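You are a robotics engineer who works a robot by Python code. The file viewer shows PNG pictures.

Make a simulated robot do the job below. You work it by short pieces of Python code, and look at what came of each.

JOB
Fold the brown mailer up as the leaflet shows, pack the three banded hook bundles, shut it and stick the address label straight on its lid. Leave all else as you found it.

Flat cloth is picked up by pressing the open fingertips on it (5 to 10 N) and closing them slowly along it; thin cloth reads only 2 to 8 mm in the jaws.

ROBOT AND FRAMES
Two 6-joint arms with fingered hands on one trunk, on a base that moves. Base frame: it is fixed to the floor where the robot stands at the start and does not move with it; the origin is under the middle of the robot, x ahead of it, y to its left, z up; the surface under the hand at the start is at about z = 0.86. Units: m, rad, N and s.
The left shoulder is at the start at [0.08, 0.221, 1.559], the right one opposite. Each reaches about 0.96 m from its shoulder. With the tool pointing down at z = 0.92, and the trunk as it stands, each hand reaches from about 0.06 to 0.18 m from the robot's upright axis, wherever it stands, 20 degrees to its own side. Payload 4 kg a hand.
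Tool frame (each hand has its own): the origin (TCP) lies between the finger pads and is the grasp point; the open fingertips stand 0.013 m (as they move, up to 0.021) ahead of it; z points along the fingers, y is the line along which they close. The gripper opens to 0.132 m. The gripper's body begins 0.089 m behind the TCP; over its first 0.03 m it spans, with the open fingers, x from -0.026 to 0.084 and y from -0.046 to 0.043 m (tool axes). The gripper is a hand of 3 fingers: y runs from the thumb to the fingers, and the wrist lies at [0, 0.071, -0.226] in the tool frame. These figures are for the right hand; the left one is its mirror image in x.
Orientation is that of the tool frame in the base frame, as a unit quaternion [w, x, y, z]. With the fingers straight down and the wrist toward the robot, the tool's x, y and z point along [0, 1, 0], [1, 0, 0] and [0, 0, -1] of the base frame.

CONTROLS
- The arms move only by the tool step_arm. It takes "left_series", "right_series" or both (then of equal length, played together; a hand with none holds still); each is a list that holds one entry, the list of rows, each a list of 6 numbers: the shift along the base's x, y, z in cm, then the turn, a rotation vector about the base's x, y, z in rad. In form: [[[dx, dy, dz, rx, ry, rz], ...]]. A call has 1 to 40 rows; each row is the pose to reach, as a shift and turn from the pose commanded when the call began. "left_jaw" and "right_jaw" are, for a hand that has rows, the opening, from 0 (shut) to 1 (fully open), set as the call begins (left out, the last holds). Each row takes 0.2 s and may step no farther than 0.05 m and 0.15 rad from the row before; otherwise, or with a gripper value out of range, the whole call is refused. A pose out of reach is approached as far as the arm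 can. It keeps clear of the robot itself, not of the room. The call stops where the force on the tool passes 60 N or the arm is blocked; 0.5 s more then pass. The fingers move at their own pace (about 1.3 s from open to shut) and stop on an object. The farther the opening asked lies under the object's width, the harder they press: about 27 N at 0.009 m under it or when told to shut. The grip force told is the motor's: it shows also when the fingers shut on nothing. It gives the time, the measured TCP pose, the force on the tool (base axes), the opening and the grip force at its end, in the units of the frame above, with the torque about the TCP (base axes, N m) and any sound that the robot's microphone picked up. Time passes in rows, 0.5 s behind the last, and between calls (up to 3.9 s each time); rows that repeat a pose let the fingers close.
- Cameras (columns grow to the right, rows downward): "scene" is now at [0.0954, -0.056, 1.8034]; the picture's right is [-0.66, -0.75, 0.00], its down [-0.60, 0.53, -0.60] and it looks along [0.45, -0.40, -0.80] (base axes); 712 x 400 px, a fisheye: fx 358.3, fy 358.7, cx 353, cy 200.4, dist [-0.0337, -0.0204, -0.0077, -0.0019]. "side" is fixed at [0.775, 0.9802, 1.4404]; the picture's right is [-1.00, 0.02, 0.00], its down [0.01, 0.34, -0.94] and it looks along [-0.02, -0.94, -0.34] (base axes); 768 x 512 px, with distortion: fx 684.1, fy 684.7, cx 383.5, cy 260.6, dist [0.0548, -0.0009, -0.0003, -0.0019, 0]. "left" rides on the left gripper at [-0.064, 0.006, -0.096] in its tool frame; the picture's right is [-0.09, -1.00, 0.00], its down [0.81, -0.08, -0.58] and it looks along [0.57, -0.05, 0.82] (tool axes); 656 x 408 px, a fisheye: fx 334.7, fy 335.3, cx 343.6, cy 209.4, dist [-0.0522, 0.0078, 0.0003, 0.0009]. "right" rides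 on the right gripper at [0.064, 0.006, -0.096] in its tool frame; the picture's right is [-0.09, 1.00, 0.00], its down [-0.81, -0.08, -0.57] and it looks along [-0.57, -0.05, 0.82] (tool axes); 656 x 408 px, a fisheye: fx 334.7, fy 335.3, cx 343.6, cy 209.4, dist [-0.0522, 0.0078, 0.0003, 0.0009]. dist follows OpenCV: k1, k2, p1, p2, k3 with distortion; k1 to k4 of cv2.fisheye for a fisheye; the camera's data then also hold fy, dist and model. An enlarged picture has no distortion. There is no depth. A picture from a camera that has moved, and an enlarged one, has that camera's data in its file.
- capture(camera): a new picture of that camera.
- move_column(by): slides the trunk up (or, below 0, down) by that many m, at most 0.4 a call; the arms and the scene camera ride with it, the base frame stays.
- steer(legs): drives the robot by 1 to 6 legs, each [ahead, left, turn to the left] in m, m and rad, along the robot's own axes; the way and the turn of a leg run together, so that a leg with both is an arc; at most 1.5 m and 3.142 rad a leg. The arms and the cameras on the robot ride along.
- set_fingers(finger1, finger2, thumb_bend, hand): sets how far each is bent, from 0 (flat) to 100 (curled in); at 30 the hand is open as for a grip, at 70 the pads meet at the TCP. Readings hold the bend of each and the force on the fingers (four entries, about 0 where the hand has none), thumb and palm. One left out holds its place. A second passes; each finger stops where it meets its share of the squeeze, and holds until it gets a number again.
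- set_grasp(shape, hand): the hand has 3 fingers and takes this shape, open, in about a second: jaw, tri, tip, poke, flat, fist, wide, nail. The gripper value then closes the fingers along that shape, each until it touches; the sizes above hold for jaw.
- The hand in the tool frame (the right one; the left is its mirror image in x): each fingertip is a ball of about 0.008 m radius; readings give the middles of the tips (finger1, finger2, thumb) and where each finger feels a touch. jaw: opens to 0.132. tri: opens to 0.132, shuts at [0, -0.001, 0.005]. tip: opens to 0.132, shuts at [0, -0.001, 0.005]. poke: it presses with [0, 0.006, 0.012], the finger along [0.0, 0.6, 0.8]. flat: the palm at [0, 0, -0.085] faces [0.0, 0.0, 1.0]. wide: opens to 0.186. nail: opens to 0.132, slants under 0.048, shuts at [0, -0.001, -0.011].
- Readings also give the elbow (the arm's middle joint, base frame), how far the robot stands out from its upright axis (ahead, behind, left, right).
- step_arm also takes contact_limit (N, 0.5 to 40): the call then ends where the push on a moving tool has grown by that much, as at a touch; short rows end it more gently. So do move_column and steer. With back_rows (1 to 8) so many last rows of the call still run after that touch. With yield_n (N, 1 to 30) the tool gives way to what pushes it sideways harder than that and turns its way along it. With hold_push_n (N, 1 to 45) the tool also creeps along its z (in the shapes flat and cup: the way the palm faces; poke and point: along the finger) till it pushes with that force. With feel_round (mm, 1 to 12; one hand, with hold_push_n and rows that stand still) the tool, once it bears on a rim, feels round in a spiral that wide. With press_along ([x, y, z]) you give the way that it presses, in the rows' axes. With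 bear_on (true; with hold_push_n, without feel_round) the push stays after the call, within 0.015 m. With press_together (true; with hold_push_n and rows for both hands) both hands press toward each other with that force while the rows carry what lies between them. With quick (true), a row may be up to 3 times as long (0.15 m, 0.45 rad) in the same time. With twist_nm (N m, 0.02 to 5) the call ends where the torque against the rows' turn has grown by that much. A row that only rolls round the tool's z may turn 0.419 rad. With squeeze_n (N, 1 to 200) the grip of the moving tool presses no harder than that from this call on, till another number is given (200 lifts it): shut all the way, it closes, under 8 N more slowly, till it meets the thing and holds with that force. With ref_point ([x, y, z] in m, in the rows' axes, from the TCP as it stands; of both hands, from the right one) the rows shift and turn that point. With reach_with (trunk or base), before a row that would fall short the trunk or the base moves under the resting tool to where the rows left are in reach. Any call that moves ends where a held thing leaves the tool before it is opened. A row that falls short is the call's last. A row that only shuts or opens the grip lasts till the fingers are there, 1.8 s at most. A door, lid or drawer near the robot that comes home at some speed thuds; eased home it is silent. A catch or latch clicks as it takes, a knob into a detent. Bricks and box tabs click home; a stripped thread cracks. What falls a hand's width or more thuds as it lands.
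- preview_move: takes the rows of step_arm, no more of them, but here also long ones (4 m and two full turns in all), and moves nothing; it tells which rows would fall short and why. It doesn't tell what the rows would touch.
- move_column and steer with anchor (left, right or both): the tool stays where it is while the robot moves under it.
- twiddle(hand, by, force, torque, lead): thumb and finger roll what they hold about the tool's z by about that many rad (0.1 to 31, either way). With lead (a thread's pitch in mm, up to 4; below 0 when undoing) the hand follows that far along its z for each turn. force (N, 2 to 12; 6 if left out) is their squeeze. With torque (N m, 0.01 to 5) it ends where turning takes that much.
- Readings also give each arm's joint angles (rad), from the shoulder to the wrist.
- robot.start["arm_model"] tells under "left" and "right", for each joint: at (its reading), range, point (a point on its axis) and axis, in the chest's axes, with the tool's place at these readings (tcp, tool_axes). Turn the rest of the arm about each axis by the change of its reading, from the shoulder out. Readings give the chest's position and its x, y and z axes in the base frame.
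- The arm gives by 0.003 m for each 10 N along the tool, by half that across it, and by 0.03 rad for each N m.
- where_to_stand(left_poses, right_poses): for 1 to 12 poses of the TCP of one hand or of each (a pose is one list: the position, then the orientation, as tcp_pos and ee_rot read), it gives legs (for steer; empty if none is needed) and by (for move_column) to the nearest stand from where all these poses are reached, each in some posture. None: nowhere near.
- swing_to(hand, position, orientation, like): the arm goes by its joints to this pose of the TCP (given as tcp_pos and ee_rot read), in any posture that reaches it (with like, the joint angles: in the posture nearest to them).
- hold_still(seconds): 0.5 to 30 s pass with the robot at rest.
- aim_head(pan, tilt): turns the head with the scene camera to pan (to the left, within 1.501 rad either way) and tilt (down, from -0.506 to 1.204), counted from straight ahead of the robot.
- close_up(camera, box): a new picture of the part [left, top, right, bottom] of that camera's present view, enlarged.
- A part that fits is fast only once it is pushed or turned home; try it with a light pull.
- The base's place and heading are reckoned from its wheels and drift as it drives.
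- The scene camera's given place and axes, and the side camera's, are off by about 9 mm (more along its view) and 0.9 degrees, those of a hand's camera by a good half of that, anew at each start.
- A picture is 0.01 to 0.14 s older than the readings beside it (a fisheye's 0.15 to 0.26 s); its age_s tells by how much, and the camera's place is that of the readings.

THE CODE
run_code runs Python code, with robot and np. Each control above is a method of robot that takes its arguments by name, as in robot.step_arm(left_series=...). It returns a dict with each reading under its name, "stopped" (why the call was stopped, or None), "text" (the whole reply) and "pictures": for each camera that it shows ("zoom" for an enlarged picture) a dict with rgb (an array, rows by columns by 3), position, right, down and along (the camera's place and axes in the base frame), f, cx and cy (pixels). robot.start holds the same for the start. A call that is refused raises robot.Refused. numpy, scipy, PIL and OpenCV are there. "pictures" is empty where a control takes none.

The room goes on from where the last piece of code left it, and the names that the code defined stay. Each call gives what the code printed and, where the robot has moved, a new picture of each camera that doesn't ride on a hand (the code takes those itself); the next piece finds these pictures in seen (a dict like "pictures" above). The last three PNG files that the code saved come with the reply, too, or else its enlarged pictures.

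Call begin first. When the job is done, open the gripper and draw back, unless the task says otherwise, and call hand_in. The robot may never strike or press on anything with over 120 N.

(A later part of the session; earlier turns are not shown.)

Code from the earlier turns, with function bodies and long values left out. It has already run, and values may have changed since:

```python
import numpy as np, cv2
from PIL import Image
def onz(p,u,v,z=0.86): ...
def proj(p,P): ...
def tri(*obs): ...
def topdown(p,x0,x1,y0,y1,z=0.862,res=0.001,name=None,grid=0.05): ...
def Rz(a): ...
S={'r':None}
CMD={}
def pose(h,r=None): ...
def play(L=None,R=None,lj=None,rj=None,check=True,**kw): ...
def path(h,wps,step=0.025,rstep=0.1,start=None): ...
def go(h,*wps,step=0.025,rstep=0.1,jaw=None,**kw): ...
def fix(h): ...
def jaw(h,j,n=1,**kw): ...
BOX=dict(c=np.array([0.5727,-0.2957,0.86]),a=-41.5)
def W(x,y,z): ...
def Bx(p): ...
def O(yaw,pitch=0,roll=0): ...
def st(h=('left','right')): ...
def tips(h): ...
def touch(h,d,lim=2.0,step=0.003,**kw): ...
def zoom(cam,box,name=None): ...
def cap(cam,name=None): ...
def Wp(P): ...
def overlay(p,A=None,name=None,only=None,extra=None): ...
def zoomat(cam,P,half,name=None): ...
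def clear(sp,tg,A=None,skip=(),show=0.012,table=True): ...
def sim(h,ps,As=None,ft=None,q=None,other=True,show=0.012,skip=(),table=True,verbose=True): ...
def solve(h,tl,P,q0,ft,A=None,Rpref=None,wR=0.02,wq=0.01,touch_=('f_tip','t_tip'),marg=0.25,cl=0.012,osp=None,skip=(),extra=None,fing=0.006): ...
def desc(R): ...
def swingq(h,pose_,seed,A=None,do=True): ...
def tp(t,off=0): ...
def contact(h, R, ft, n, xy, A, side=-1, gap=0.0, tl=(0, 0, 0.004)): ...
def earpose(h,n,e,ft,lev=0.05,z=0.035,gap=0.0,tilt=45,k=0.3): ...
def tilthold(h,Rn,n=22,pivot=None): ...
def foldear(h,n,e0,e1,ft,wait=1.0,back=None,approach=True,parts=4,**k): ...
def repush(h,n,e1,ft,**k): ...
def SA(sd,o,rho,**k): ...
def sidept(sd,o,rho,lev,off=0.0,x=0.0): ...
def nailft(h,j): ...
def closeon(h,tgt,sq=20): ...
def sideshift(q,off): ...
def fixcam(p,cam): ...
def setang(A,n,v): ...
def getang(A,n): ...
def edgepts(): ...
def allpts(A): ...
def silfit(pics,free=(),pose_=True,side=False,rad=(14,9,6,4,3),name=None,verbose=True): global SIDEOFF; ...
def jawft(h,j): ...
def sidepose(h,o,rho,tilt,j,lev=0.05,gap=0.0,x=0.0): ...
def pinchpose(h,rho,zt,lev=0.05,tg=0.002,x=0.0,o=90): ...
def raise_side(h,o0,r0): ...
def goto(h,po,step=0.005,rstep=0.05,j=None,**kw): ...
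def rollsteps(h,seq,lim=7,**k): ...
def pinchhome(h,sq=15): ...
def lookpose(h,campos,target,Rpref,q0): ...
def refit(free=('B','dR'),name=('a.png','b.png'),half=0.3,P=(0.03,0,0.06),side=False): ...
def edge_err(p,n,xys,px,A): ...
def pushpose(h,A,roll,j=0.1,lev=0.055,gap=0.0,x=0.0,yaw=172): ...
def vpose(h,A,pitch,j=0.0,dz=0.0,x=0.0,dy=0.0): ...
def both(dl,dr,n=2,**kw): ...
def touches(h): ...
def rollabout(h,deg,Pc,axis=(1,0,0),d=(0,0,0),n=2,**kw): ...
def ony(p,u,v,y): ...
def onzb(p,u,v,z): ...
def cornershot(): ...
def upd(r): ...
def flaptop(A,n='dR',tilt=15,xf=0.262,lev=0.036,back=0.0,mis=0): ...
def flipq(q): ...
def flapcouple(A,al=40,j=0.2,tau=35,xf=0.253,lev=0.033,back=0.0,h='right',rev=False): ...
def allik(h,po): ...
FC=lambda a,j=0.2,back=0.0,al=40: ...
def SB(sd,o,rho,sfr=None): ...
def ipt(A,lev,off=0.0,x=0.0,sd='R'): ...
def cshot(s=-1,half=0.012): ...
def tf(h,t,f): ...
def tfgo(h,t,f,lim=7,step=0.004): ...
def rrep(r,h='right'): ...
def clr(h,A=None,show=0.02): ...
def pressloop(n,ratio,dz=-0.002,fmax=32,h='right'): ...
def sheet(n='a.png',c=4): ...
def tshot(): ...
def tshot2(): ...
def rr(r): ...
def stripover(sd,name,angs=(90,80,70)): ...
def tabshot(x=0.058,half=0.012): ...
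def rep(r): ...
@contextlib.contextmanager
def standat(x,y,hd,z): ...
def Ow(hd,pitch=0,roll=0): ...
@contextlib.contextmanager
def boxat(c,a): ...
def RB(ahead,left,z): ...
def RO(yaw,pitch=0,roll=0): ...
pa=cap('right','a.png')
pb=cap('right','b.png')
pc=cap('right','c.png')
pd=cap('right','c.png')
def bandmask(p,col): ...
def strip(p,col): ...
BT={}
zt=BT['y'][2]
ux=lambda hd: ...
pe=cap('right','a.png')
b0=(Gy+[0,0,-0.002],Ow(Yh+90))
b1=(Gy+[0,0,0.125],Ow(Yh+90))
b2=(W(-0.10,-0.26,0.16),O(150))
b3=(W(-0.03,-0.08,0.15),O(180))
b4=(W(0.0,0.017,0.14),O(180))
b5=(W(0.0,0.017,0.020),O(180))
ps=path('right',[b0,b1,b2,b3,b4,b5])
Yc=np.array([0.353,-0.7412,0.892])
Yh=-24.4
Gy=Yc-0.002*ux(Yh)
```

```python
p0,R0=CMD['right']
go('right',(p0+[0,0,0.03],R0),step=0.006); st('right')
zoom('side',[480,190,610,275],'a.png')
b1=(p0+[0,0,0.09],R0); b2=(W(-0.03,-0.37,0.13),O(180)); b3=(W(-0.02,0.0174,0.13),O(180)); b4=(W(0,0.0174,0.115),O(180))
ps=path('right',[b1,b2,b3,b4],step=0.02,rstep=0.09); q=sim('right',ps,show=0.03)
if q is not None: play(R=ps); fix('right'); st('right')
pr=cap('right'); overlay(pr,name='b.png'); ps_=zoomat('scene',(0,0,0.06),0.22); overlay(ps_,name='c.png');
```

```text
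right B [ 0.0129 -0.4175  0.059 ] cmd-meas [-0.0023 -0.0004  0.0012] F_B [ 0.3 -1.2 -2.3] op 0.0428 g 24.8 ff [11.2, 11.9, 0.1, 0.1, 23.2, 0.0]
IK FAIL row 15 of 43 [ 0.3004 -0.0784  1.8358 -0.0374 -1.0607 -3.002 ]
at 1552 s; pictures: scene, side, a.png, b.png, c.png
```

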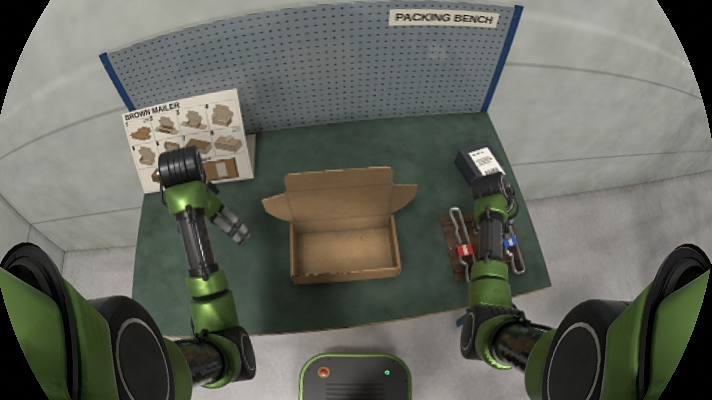

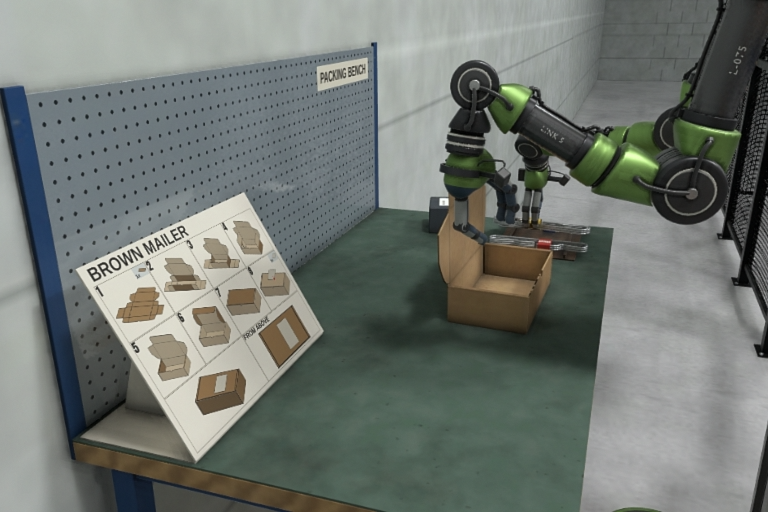

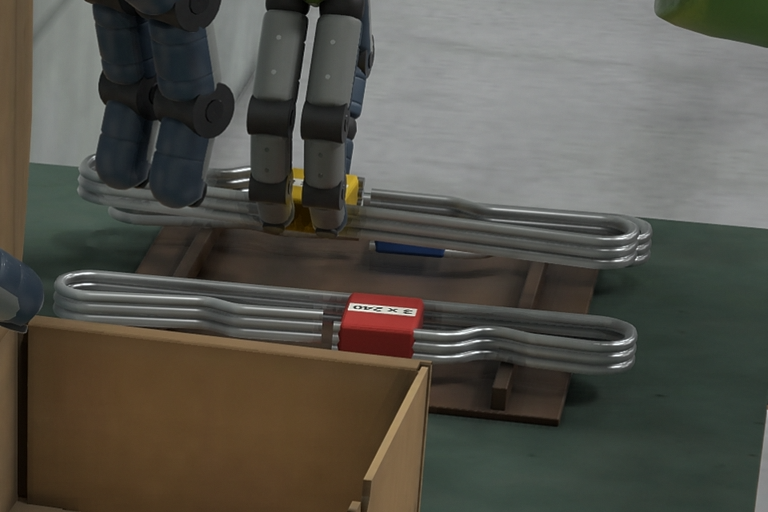

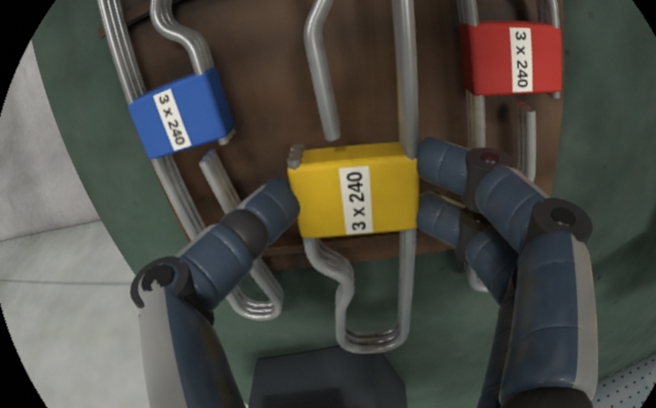

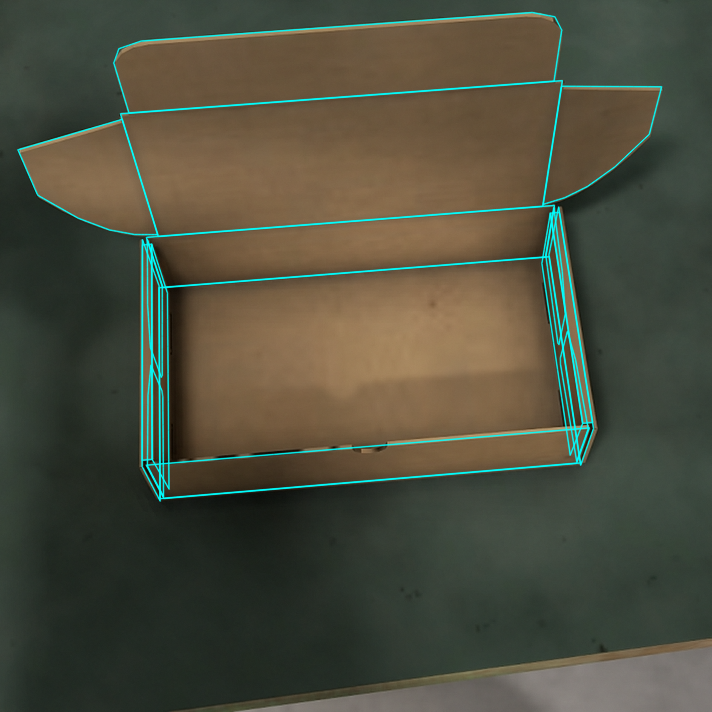

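```python
def bundleclr(ps,xc):
    xs=np.linspace(xc-0.112,xc+0.112,15); L=np.array([[x,y,0.006] for x in xs for y in(-0.013,0.013)]); w={}
    for i,(p,R) in enumerate(ps):
        sp=np.c_[L@R.T+p,np.full(len(L),0.009)]; c_=clear(sp,np.array(['bun']*len(L)),None,(),0.04,True)
        for k,v in c_.items():
            if v<w.get(k,(999,))[0]: w[k]=(v,i)
    print('bundle',w)
b2=(W(-0.07,-0.27,0.13),O(125)); b2b=(W(-0.05,-0.13,0.13),O(160)); b3=(W(-0.02,0.0174,0.13),O(180))
ps=path('right',[b1,b2,b2b,b3,b4],step=0.02,rstep=0.09); q=sim('right',ps,show=0.03); bundleclr(ps,0.0174)
if q is not None: play(R=ps); fix('right'); st('right')
pr=cap('right'); overlay(pr,name='b.png'); ps_=zoomat('scene',(0,0,0.06),0.22); overlay(ps_,name='c.png');
```

```text
right n 30 margin 0.51 other (128, 'wj', 'elbow', 27) | lid/t_mid:21@29 lid/t_prox:19@29 rack/f_tip:11@0
bundle {('oR', 'bun'): (33, 29), ('sR', 'bun'): (29, 29), ('iR', 'bun'): (29, 29), ('F', 'bun'): (39, 19), ('oL', 'bun'): (33, 29), ('sL', 'bun'): (29, 29), ('iL', 'bun'): (29, 29), ('eFL', 'bun'): (39, 29), ('eBL', 'bun'): (38, 29), ('eFR', 'bun'): (38, 29), ('eBR', 'bun'): (38, 29)}
right B [-0.001   0.0165  0.1149] cmd-meas [0.001  0.0009 0.0001] F_B [-0.5  0.2 -2. ] op 0.0428 g 24.8 ff [11.2, 11.5, 0.1, 0.2, 22.8, 0.0]
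at 1560 s; pictures: scene, side, b.png, c.png
```

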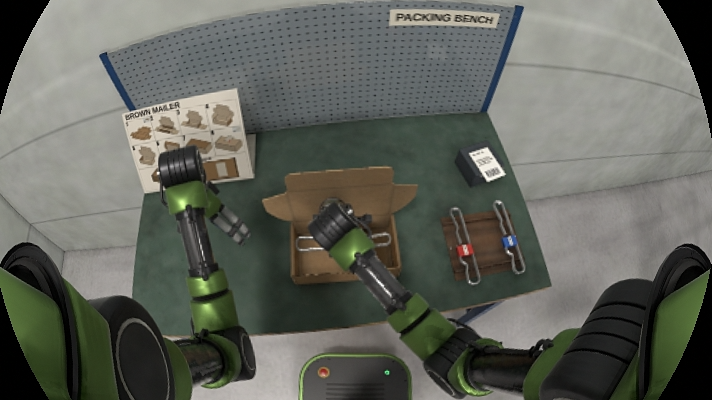

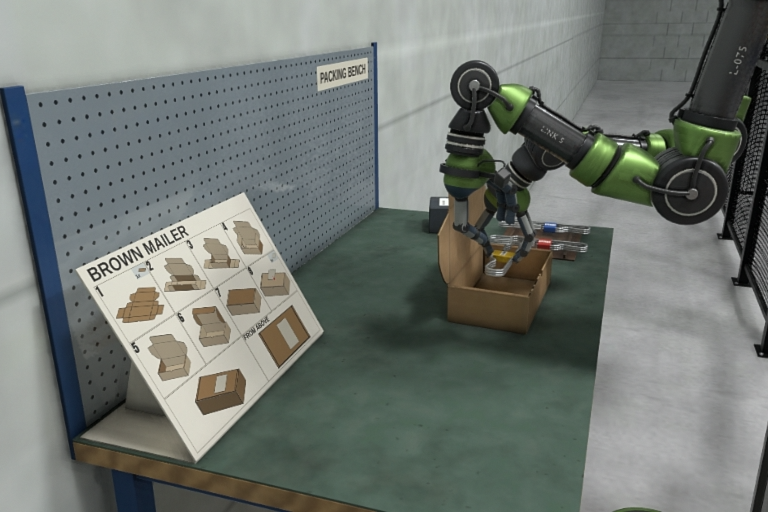

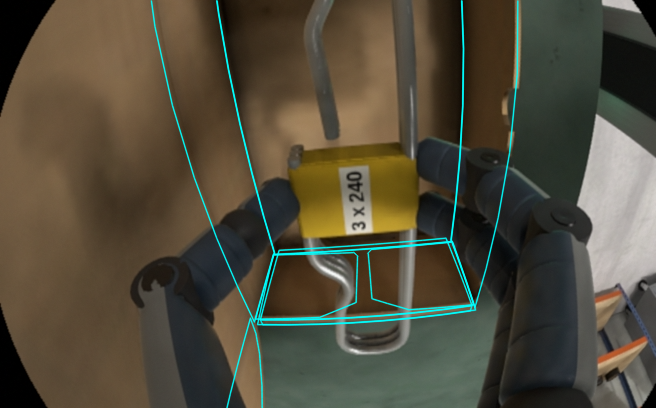

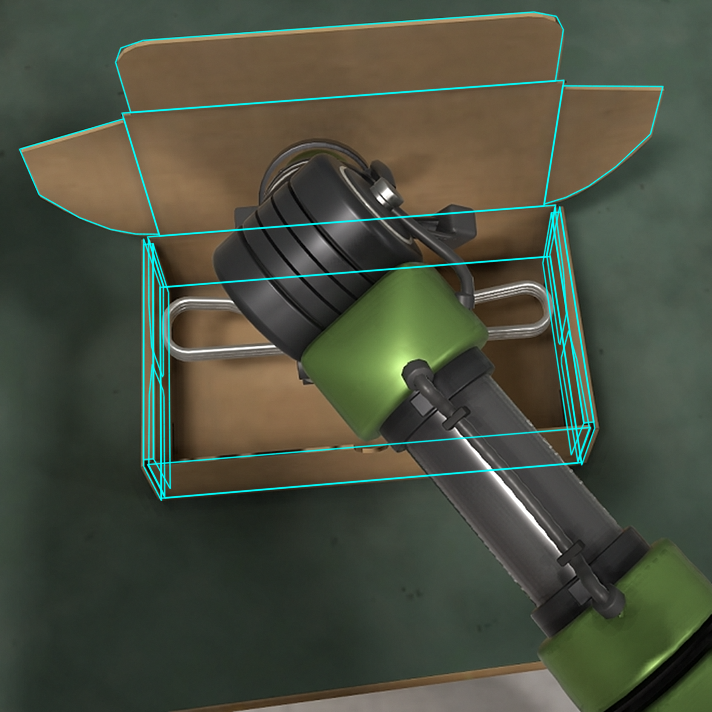

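```python
print(Bx(onz(ps_,164,330,0.8598+0.114)),Bx(onz(ps_,552,308,0.8598+0.114)))
go('right',(W(0.004,0.0174,0.10),O(180)))
r=go('right',(W(0.006,0.0174,0.03),O(180)),step=0.005,contact_limit=3); st('right')
if not r['stopped']:
    r=go('right',(W(0.006,0.0174,0.012),O(180)),step=0.002,contact_limit=2.0); st('right')
pr=cap('right'); overlay(pr,name='b.png'); ps_=zoomat('scene',(0,0,0.06),0.22); overlay(ps_,name='c.png');
```

```text
[-0.0049  0.1218  0.114 ] [-0.011  -0.1199  0.114 ]
right B [0.0046 0.0165 0.0304] cmd-meas [ 0.0014  0.0009 -0.0004] F_B [ 0.1 -0.8 -2.7] op 0.042 g 25.0 ff [11.6, 11.0, 0.1, 0.0, 22.7, 0.0]
STOP stopped in row 8 (right hand): the force on the tool changed by as much as was asked; the commanded pose now lies on the row's line, as far along as the tool got
right B [0.0065 0.0161 0.0196] cmd-meas [0. 0. 0.] F_B [-1.3 -1.2 -1.1] op 0.042 g 24.6 ff [12.5, 11.0, 0.0, 0.0, 23.3, 0.0]
at 1566 s; pictures: scene, side, b.png, c.png
```

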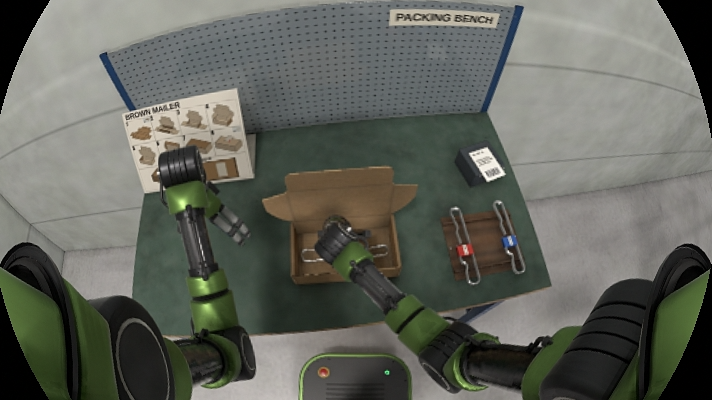

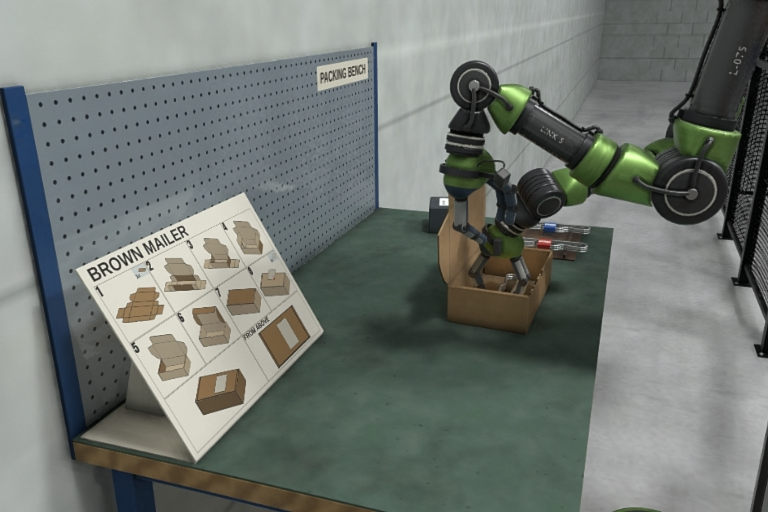

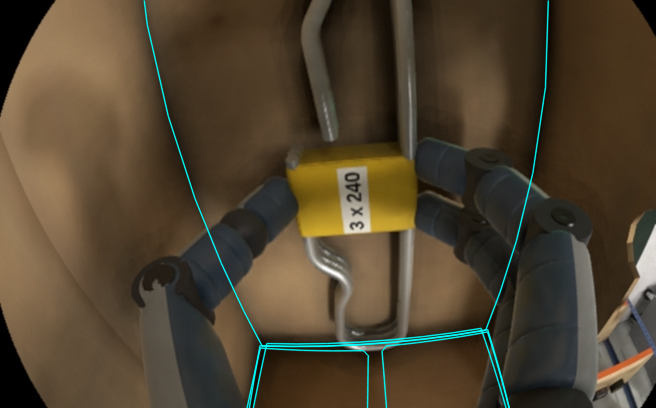

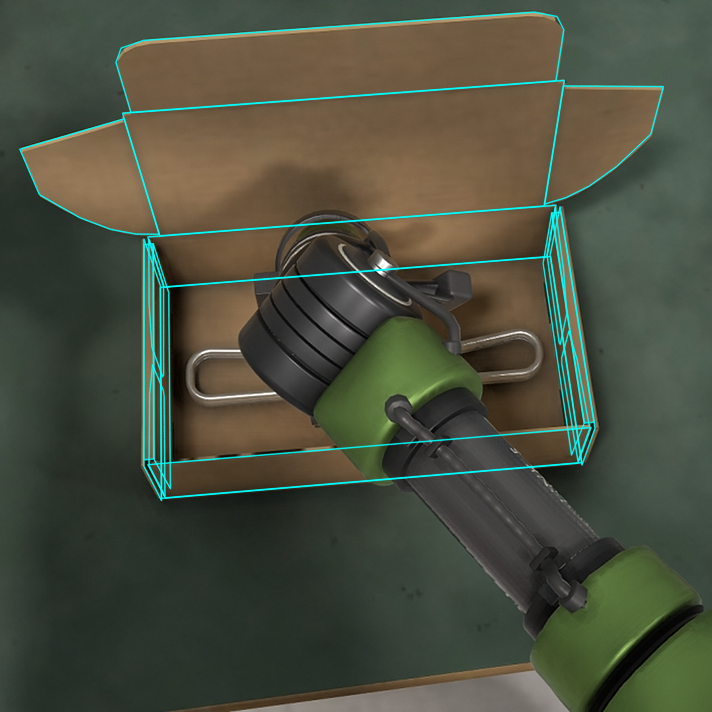

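```python
touch('right',[0,0,-0.002],lim=2.5,step=0.001); st('right')
jaw('right',0.385,4); st('right')
go('right',(W(0.003,0.0174,0.05),O(180)),step=0.006,contact_limit=3)
go('right',(W(-0.01,0.0174,0.13),O(180)),step=0.02)
pr=cap('right'); overlay(pr,name='b.png')
Tf=np.array([-0.012,0.074,0.005]); Tt=np.array([0,-0.075,0.004])
for yaw,pit in((90,0),(90,5),(85.4,0),(94.6,0)):
    R_=O(yaw,pit); print(yaw,pit,Rz(-BOX['a'])@R_@(Tf-Tt))
for z in (0.13,0.10,0.06,0.02):
    for x in (-0.04,0.02):
        print(z,x,[np.round(q,2) for q in allik('right',(W(x,0,z),O(94.6,0)))])
```

```text
STOP stopped in row 2 (right hand): the force on the tool changed by as much as was asked; the commanded pose now lies on the row's line, as far along as the tool got
right B [0.0063 0.0163 0.0196] cmd-meas [0. 0. 0.] F_B [-0.2  0.4 -0.4] op 0.042 g 24.8 ff [12.3, 10.9, 0.0, 0.1, 23.2, 0.0]
right B [0.0063 0.0162 0.0197] cmd-meas [-0.      0.0001 -0.0001] F_B [ 0.1 -0.7  0.2] op 0.051 g 0.1 ff [0.0, 0.0, 0.0, 0.0, 0.1, 0.0]
90 0 [ 0.012  0.149 -0.001]
90 5 [0.012  0.1485 0.012 ]
85.4 0 [ 0.0239  0.1476 -0.001 ]
94.6 0 [ 0.      0.1495 -0.001 ]
0.13 -0.04 []
0.13 0.02 [array([-0.69,  0.36,  1.3 , -0.65, -1.96, -1.21]), array([-0.69,  0.36,  1.3 ,  2.5 ,  1.96,  1.93])]
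0.1 -0.04 [array([-0.76,  0.22,  1.4 , -0.62, -1.98, -1.13]), array([-0.76,  0.22,  1.4 ,  2.52,  1.98,  2.01])]
0.1 0.02 [array([-0.69,  0.36,  1.2 , -0.63, -1.89, -1.15]), array([-0.69,  0.36,  1.2 ,  2.52,  1.89,  1.99])]
0.06 -0.04 [array([-0.76,  0.23,  1.27, -0.59, -1.88, -1.05]), array([-0.76,  0.23,  1.27,  2.55,  1.88,  2.09])]
0.06 0.02 [array([-0.69,  0.39,  1.04, -0.61, -1.78, -1.07]), array([-0.69,  0.39,  1.04,  2.54,  1.78,  2.07])]
0.02 -0.04 [array([-0.76,  0.26,  1.1 , -0.57, -1.77, -0.98]), array([-0.76,  0.26,  1.1 ,  2.57,  1.77,  2.16])]
0.02 0.02 [array([-0.69,  0.44,  0.84, -0.59, -1.65, -0.99]), array([-0.69,  0.44,  0.84,  2.55,  1.65,  2.15])]
at 1572 s; pictures: scene, side, b.png
```

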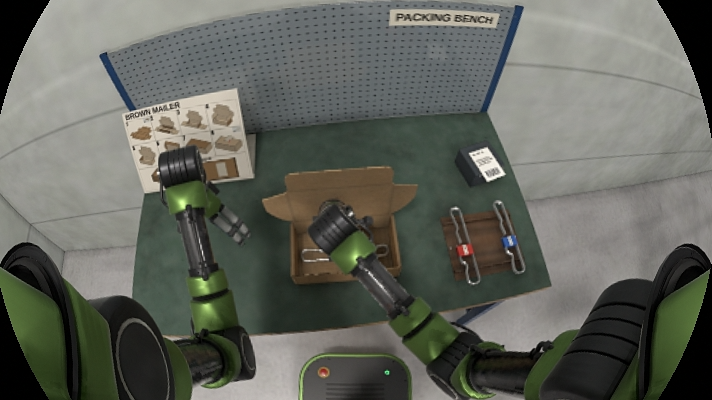

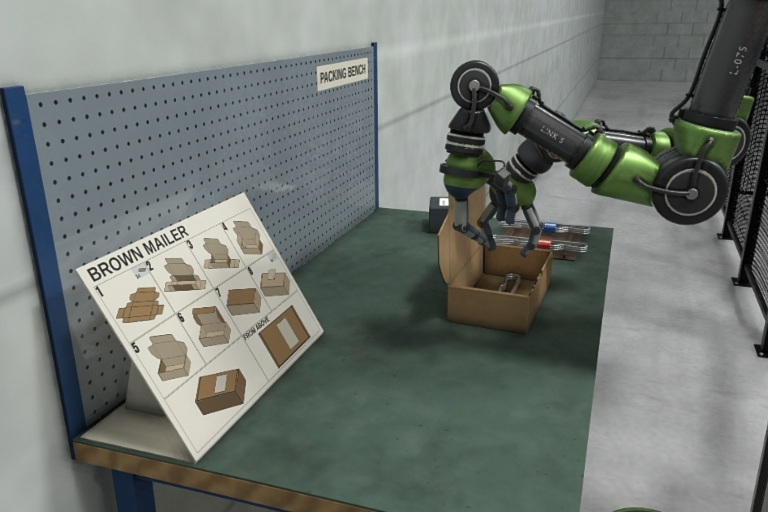

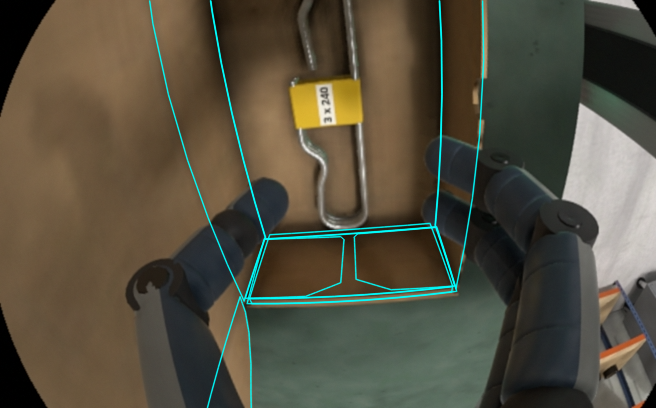

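```python
Rp=O(94.6,0)
ps=path('right',[(W(-0.002,0.0,0.075),O(170)),(W(-0.002,0,0.065),Rp),(W(-0.02,0,0.055),Rp)],step=0.015); q=sim('right',ps,ft=jawft('right',0.25),show=0.03)
ps2=path('right',[(W(-0.036,0,0.05),Rp),(W(-0.036,0,0.019),Rp),(W(0.0165,0,0.019),Rp)],start=ps[-1],step=0.01); q2=sim('right',ps2,ft=jawft('right',0.9),q=q,show=0.03)
if q2 is not None:
    play(R=ps,rj=0.25); go('right',(W(-0.036,0,0.05),Rp),jaw=0.9); jaw('right',0.9,2); fix('right')
    r=go('right',(W(-0.036,0,0.0195),Rp),step=0.004,contact_limit=2.5); st('right'); print(tips('right'))
    pr=cap('right'); overlay(pr,name='b.png')
```

```text
right n 20 margin 0.17 other (71, 'wj', 'f_mid', 18) | F/f_mid:27@3 F/f_tip:28@3 lid/t_mid:25@3 lid/t_prox:23@3
right n 12 margin 0.16 other (72, 'wj', 'f_mid', 0) | F/cam:29@7 F/f_mid:13@5 F/f_prox:14@2 F/f_tip:14@1 base/f_mid:18@5 base/f_tip:3@5 base/t_mid:19@5 base/t_tip:4@5 lid/body:29@11 lid/box:15@11 lid/wj:21@11 lid/wrist:29@11 table/f_mid:21@5 table/f_tip:6@5 table/t_mid:22@5 table/t_tip:7@5 tuck/fore:30@11 tuck/wj:15@11
right B [-0.0345  0.0005  0.0184] cmd-meas [-0.0015 -0.0005  0.0011] F_B [1.  0.3 0. ] op 0.1193 g 0.1 ff [0.0, 0.0, 0.1, 0.1, 0.1, 0.0]
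[[-0.0513  0.0666  0.0132]
 [-0.0282  0.0677  0.0133]
 [-0.0284 -0.067   0.0151]]
at 1580 s; pictures: scene, side, b.png
```

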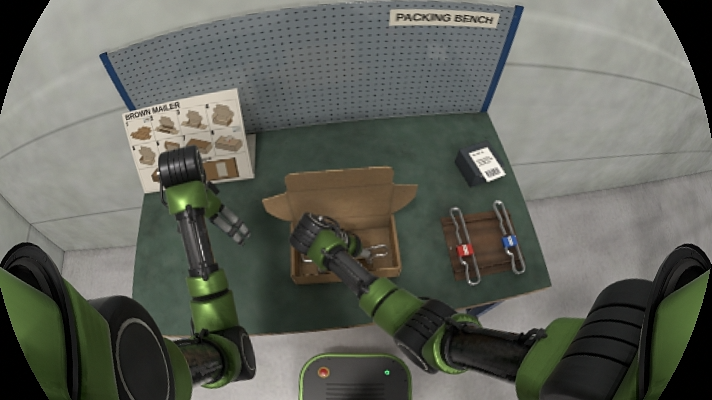

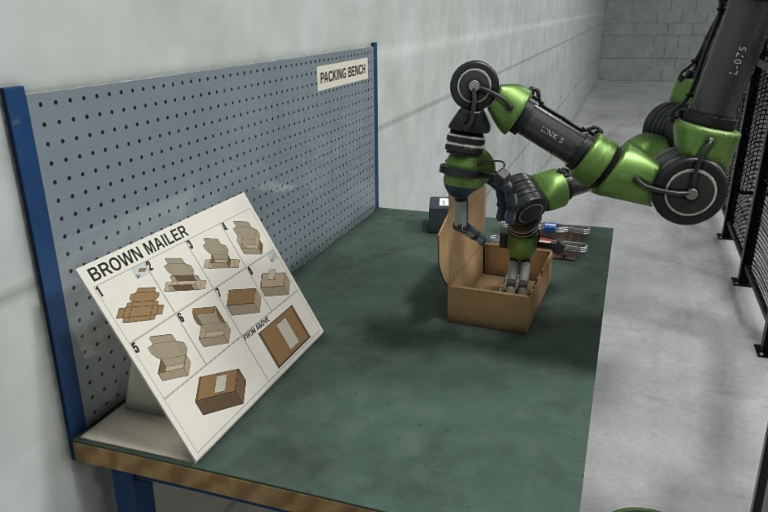

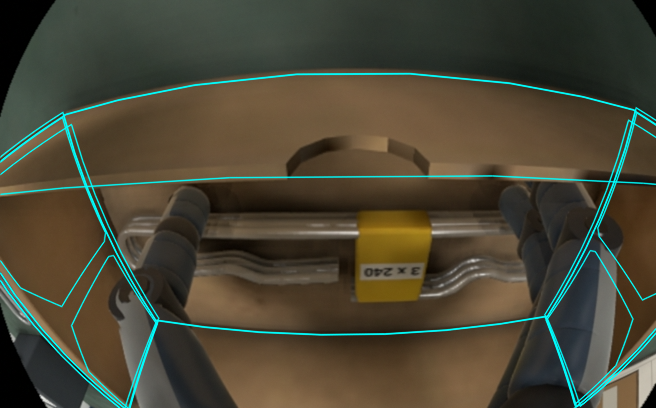

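```python
r=go('right',(W(0.0135,0,0.0195),Rp),step=0.004); st('right'); print(tips('right'))
pr=cap('right'); overlay(pr,name='b.png'); ps_=zoomat('scene',(0,0,0.06),0.22); overlay(ps_,name='c.png');
```

```text
right B [0.0139 0.0014 0.0168] cmd-meas [-0.0004 -0.0014  0.0027] F_B [-0.2  0.5 -0.1] op 0.1184 g 0.1 ff [0.0, 0.5, 0.0, 0.0, 0.5, 0.0]
[[-0.0028  0.0675  0.0116]
 [ 0.0202  0.0686  0.0117]
 [ 0.02   -0.0662  0.0135]]
at 1583 s; pictures: scene, side, b.png, c.png
```

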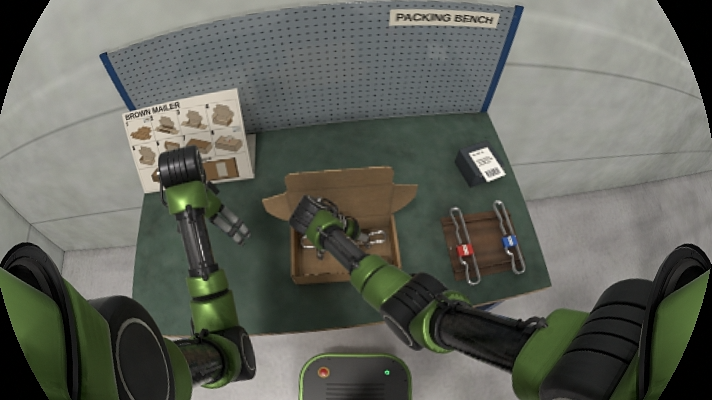

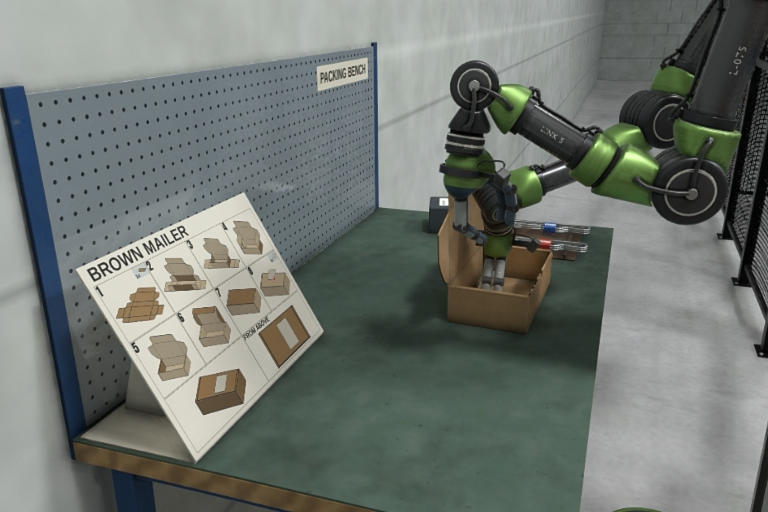

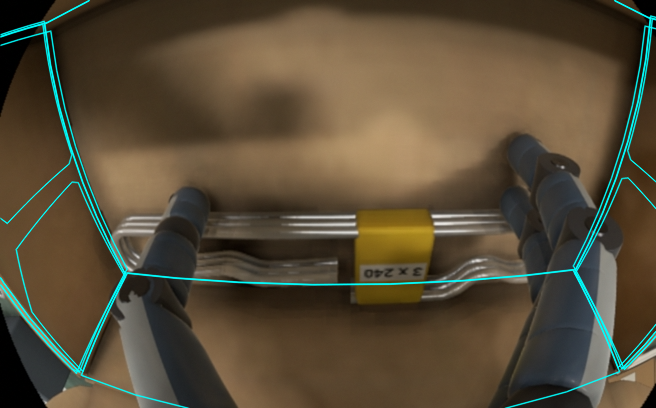

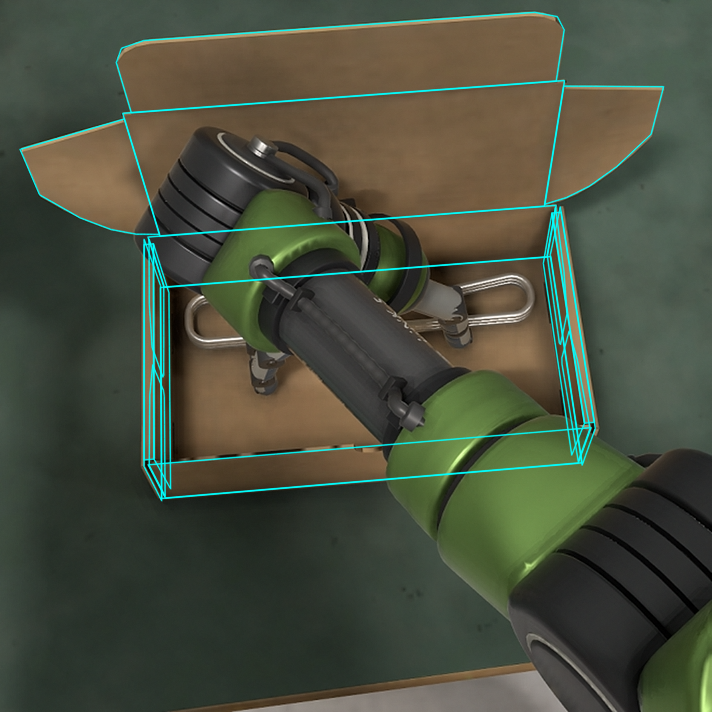

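```python
r=go('right',(W(0.0175,0,0.021),Rp),step=0.002); st('right'); print(tips('right'))
go('right',(W(0.008,0,0.023),Rp),(W(-0.002,0,0.06),Rp),step=0.01)
jaw('right',0.3,3)
ps=path('right',[(W(-0.002,0.0,0.07),O(150)),(W(-0.02,0,0.125),O(160)),(W(-0.06,-0.2,0.13),O(120)),(W(-0.03,-0.33,0.12),O(92))],step=0.02); q=sim('right',ps,ft=jawft('right',0.3),show=0.03)
if q is not None: play(R=ps)
ps_=zoomat('scene',(0,0,0.06),0.22); overlay(ps_,name='c.png');
def boxview(p,z=0.018,name=None,xr=0.1,yr=0.16,res=0.0004):
    xs=np.arange(xr,-xr,-res); ys=np.arange(yr,-yr,-res); X,Y=np.meshgrid(xs,ys,indexing='ij')
    uv=proj(p,Wp(np.stack([X.ravel(),Y.ravel(),np.full(X.size,z)],1))).reshape(X.shape+(2,)).astype(np.float32)
    im=cv2.remap(np.asarray(p['rgb']).astype(np.uint8),uv[...,0],uv[...,1],cv2.INTER_CUBIC)
    for x in np.arange(-round(xr,2)+0.01,xr,0.01):
        r=int(round((xr-x)/res)); cv2.line(im,(0,r),(8,r),(255,255,0),1); cv2.putText(im,'%d'%round(x*1000),(10,r+4),0,0.35,(255,255,0),1)
    for y in np.arange(-round(yr,2)+0.02,yr,0.02):
        c=int(round((yr-y)/res)); cv2.line(im,(c,0),(c,8),(255,255,0),1); cv2.putText(im,'%d'%round(y*1000),(c-12,20),0,0.35,(255,255,0),1)
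    f=lambda x,y:(int(round((yr-y)/res)),int(round((xr-x)/res))); cv2.rectangle(im,f(0.075,0.1328),f(-0.075,-0.1328),(0,255,255),1)
    if name: Image.fromarray(im).save(name)
    return im
boxview(ps_,name='b.png');
```

```text
right B [0.0189 0.0011 0.0203] cmd-meas [-0.0014 -0.0011  0.0007] F_B [-0.9 -0.1 -0.7] op 0.12 g 0.0 ff [0.0, 0.6, 0.0, 0.0, 0.5, 0.0]
[[ 0.002   0.0672  0.0151]
 [ 0.0251  0.0683  0.0152]
 [ 0.0248 -0.0685  0.016 ]]
right n 31 margin 0.23 other (73, 'wj', 'f_mid', 0) | F/f_mid:24@9 F/f_tip:25@10 lid/t_mid:29@9 lid/t_prox:27@9
at 1594 s; pictures: scene, side, c.png, b.png
```

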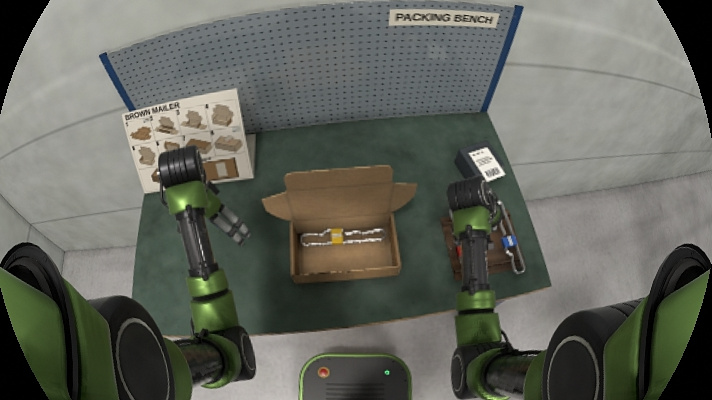

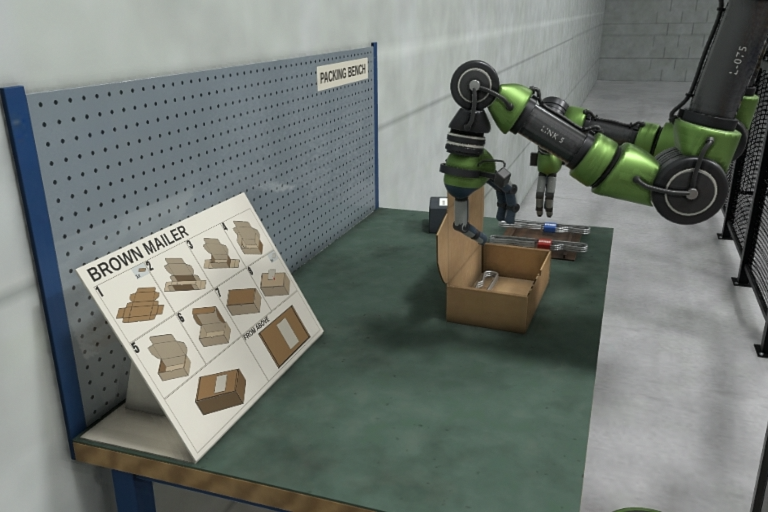

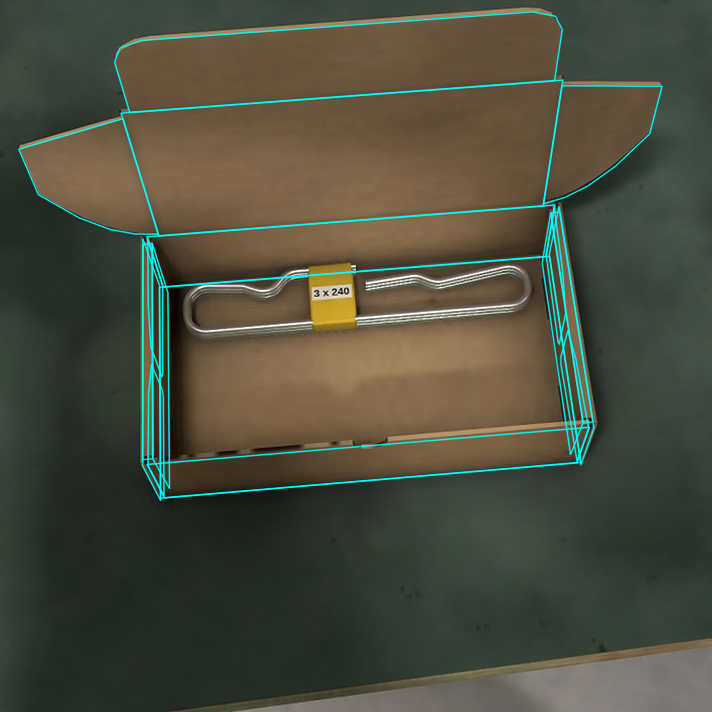

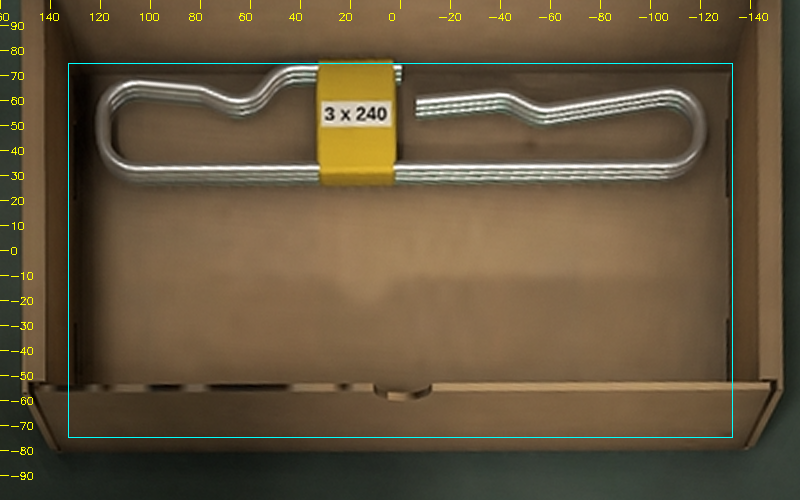

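```python
refit(free=('B','lid','dR','dL'),name=(None,None))
Rc=np.array([0.3428,-0.6579,0.892]); Rh=-20.0
go('right',(Rc+[0,0,0.07],Ow(Rh+90)),(Rc+[0,0,0.03],Ow(Rh+90)),jaw=0.42); fix('right')
pe=cap('right','a.png')
print(tri(*[(p,*strip(p,'r')) for p in [pa,pb,pd,pe]]))
topdown(pe,0.27,0.43,-0.73,-0.59,z=0.892,res=0.0002,name='b.png',grid=0.01);
```

```text
fit {'B': 87.7, 'lid': -0.1, 'dR': -8.7, 'dL': 0.6} shift mm [2.8 0. ] turn 0.14 side [-0.  0. -0.] [(234, 0.67), (167, 0.29)]
{'c': array([ 0.507 , -0.3526,  0.8598]), 'a': np.float64(-22.834086442636888)}
(array([ 0.338 , -0.6576,  0.8941]), [0.004032834502684572, 0.0038689578865572553, 0.0025299078506329665, 0.010026452120643436])
at 1596 s; pictures: scene, side, a.png, b.png
```

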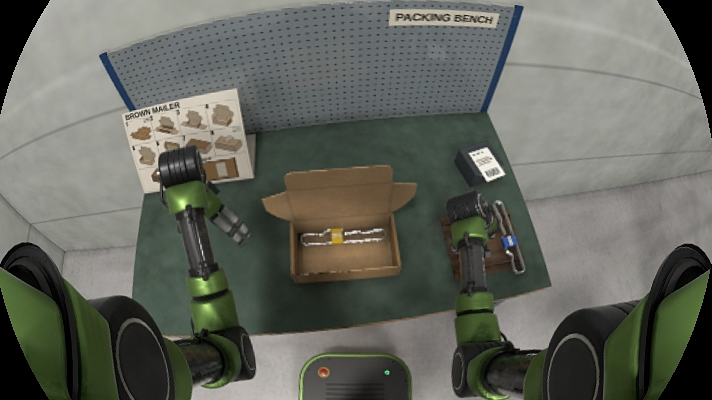

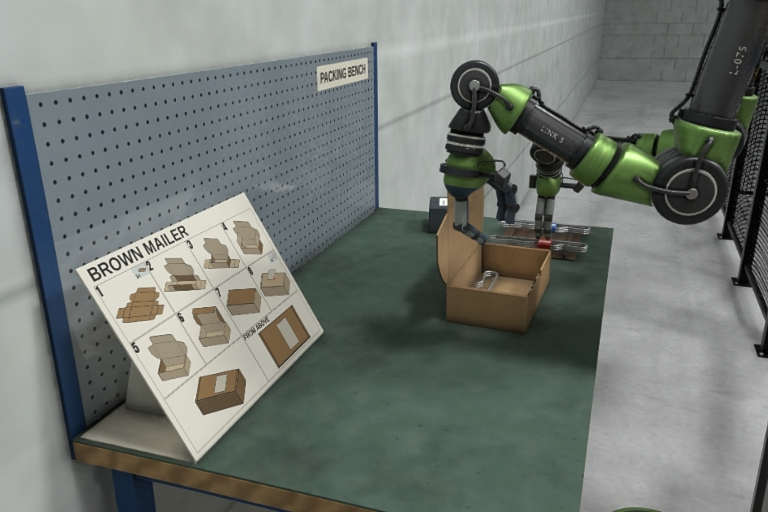

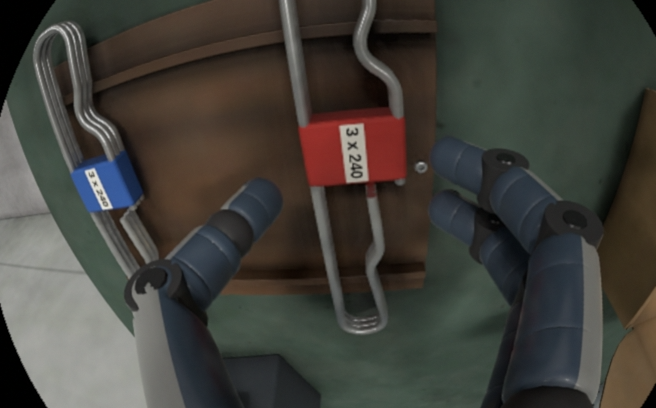

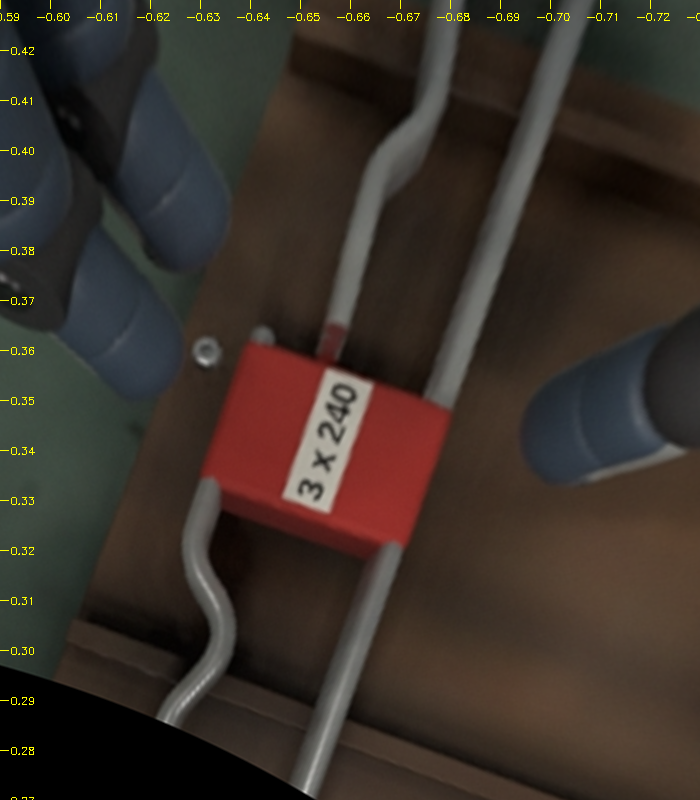

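```python
def pickband(C,hd,off,dz=-0.002):
    G=C+off*ux(hd); R=Ow(hd+90)
    go('right',(G+[0,0,0.024],R),jaw=0.40); jaw('right',0.40,2); fix('right')
    r=go('right',(G+[0,0,dz],R),step=0.004,contact_limit=3); st('right'); print(pose('right')[0])
    if r['stopped']: return False
    jaw('right',0.0,4,squeeze_n=25); st('right'); print(S['r']['right_fingertips'])
    go('right',(G+[0,0,0.03],R),step=0.006); st('right'); return True
Rc=np.array([0.342,-0.6560,0.892]); Rh=-18.5
pickband(Rc,Rh,-0.0005)
zoom('side',[480,190,610,275],'a.png'); cap('right','b.png');
```

```text
right B [-0.0343 -0.3432  0.03  ] cmd-meas [-0.0005 -0.0005  0.0002] F_B [-0.3 -0.6 -0.5] op 0.0532 g 0.0 ff [0.0, 0.0, 0.0, 0.1, 0.0, 0.1]
[ 0.3422 -0.6556  0.8898]
right B [-0.0347 -0.3434  0.0306] cmd-meas [-0.0002 -0.0003 -0.0004] F_B [ 0.4 -0.1 -0.4] op 0.0413 g 25.6 ff [12.1, 12.1, 0.0, 0.0, 24.4, 0.1]
[[0.0116, 0.0291, 0.0052], [-0.0118, 0.0288, 0.0047], [0.0005, -0.0283, 0.0025]]
right B [-0.035  -0.3442  0.064 ] cmd-meas [ 0.0002  0.0005 -0.0018] F_B [-0.5 -0.7 -2.4] op 0.0413 g 25.1 ff [12.1, 12.2, 0.0, 0.0, 24.2, 0.0]
at 1603 s; pictures: scene, side, a.png, b.png
```

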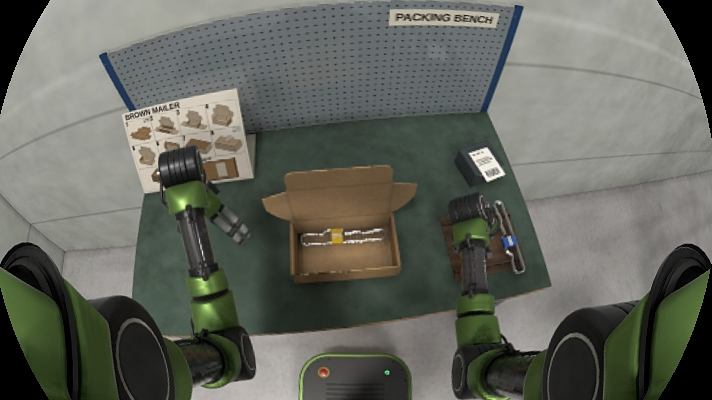

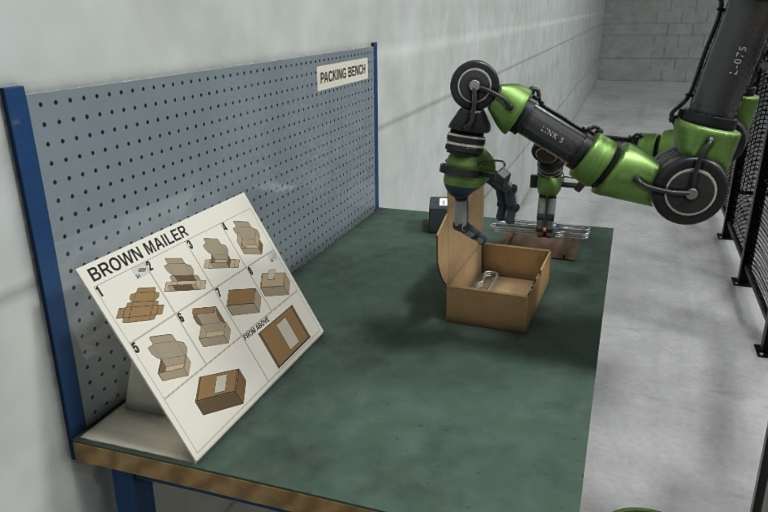

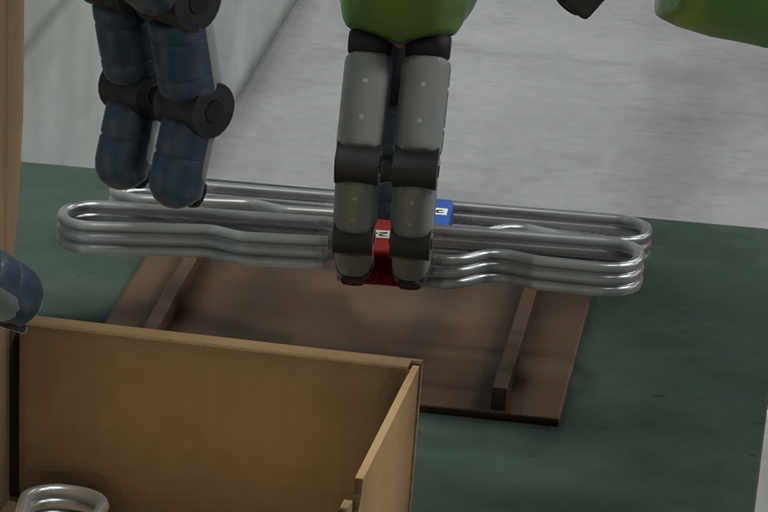

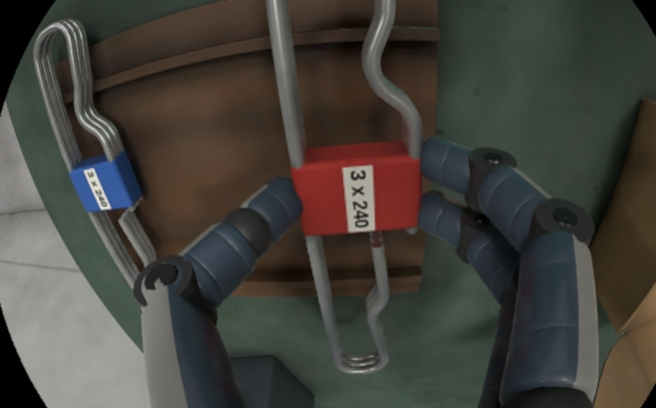

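```python
p0,R0=CMD['right']; yb=-0.020
b1=(p0+[0,0,0.065],R0); b2=(W(-0.09,-0.27,0.13),O(122)); b2b=(W(-0.065,-0.15,0.13),O(158)); b3=(W(-0.02,yb,0.13),O(180)); b4=(W(-0.008,yb,0.11),O(180))
ps=path('right',[b1,b2,b2b,b3,b4],step=0.02,rstep=0.09); q=sim('right',ps,show=0.03); bundleclr(ps,yb)
if q is not None: play(R=ps); fix('right'); st('right')
pr=cap('right'); overlay(pr,name='b.png'); ps_=zoomat('scene',(0,0,0.06),0.22); boxview(ps_,z=0.109,name='c.png');
```

```text
right n 26 margin 0.44 other (164, 'wj', 'elbow', 23) | lid/t_mid:29@25 lid/t_prox:27@25 rack/f_tip:10@0
bundle {('oR', 'bun'): (29, 25), ('sR', 'bun'): (25, 25), ('iR', 'bun'): (25, 25), ('F', 'bun'): (39, 15), ('oL', 'bun'): (29, 25), ('sL', 'bun'): (25, 25), ('iL', 'bun'): (25, 25), ('eFR', 'bun'): (32, 25), ('eFL', 'bun'): (33, 25), ('eBL', 'bun'): (37, 25), ('eBR', 'bun'): (37, 25)}
right B [-0.0053 -0.0206  0.1099] cmd-meas [-0.0027  0.0006  0.0001] F_B [-0.4  0.8 -1.8] op 0.0412 g 25.8 ff [11.8, 12.5, 0.1, 0.1, 24.4, 0.0]
at 1609 s; pictures: scene, side, b.png, c.png
```

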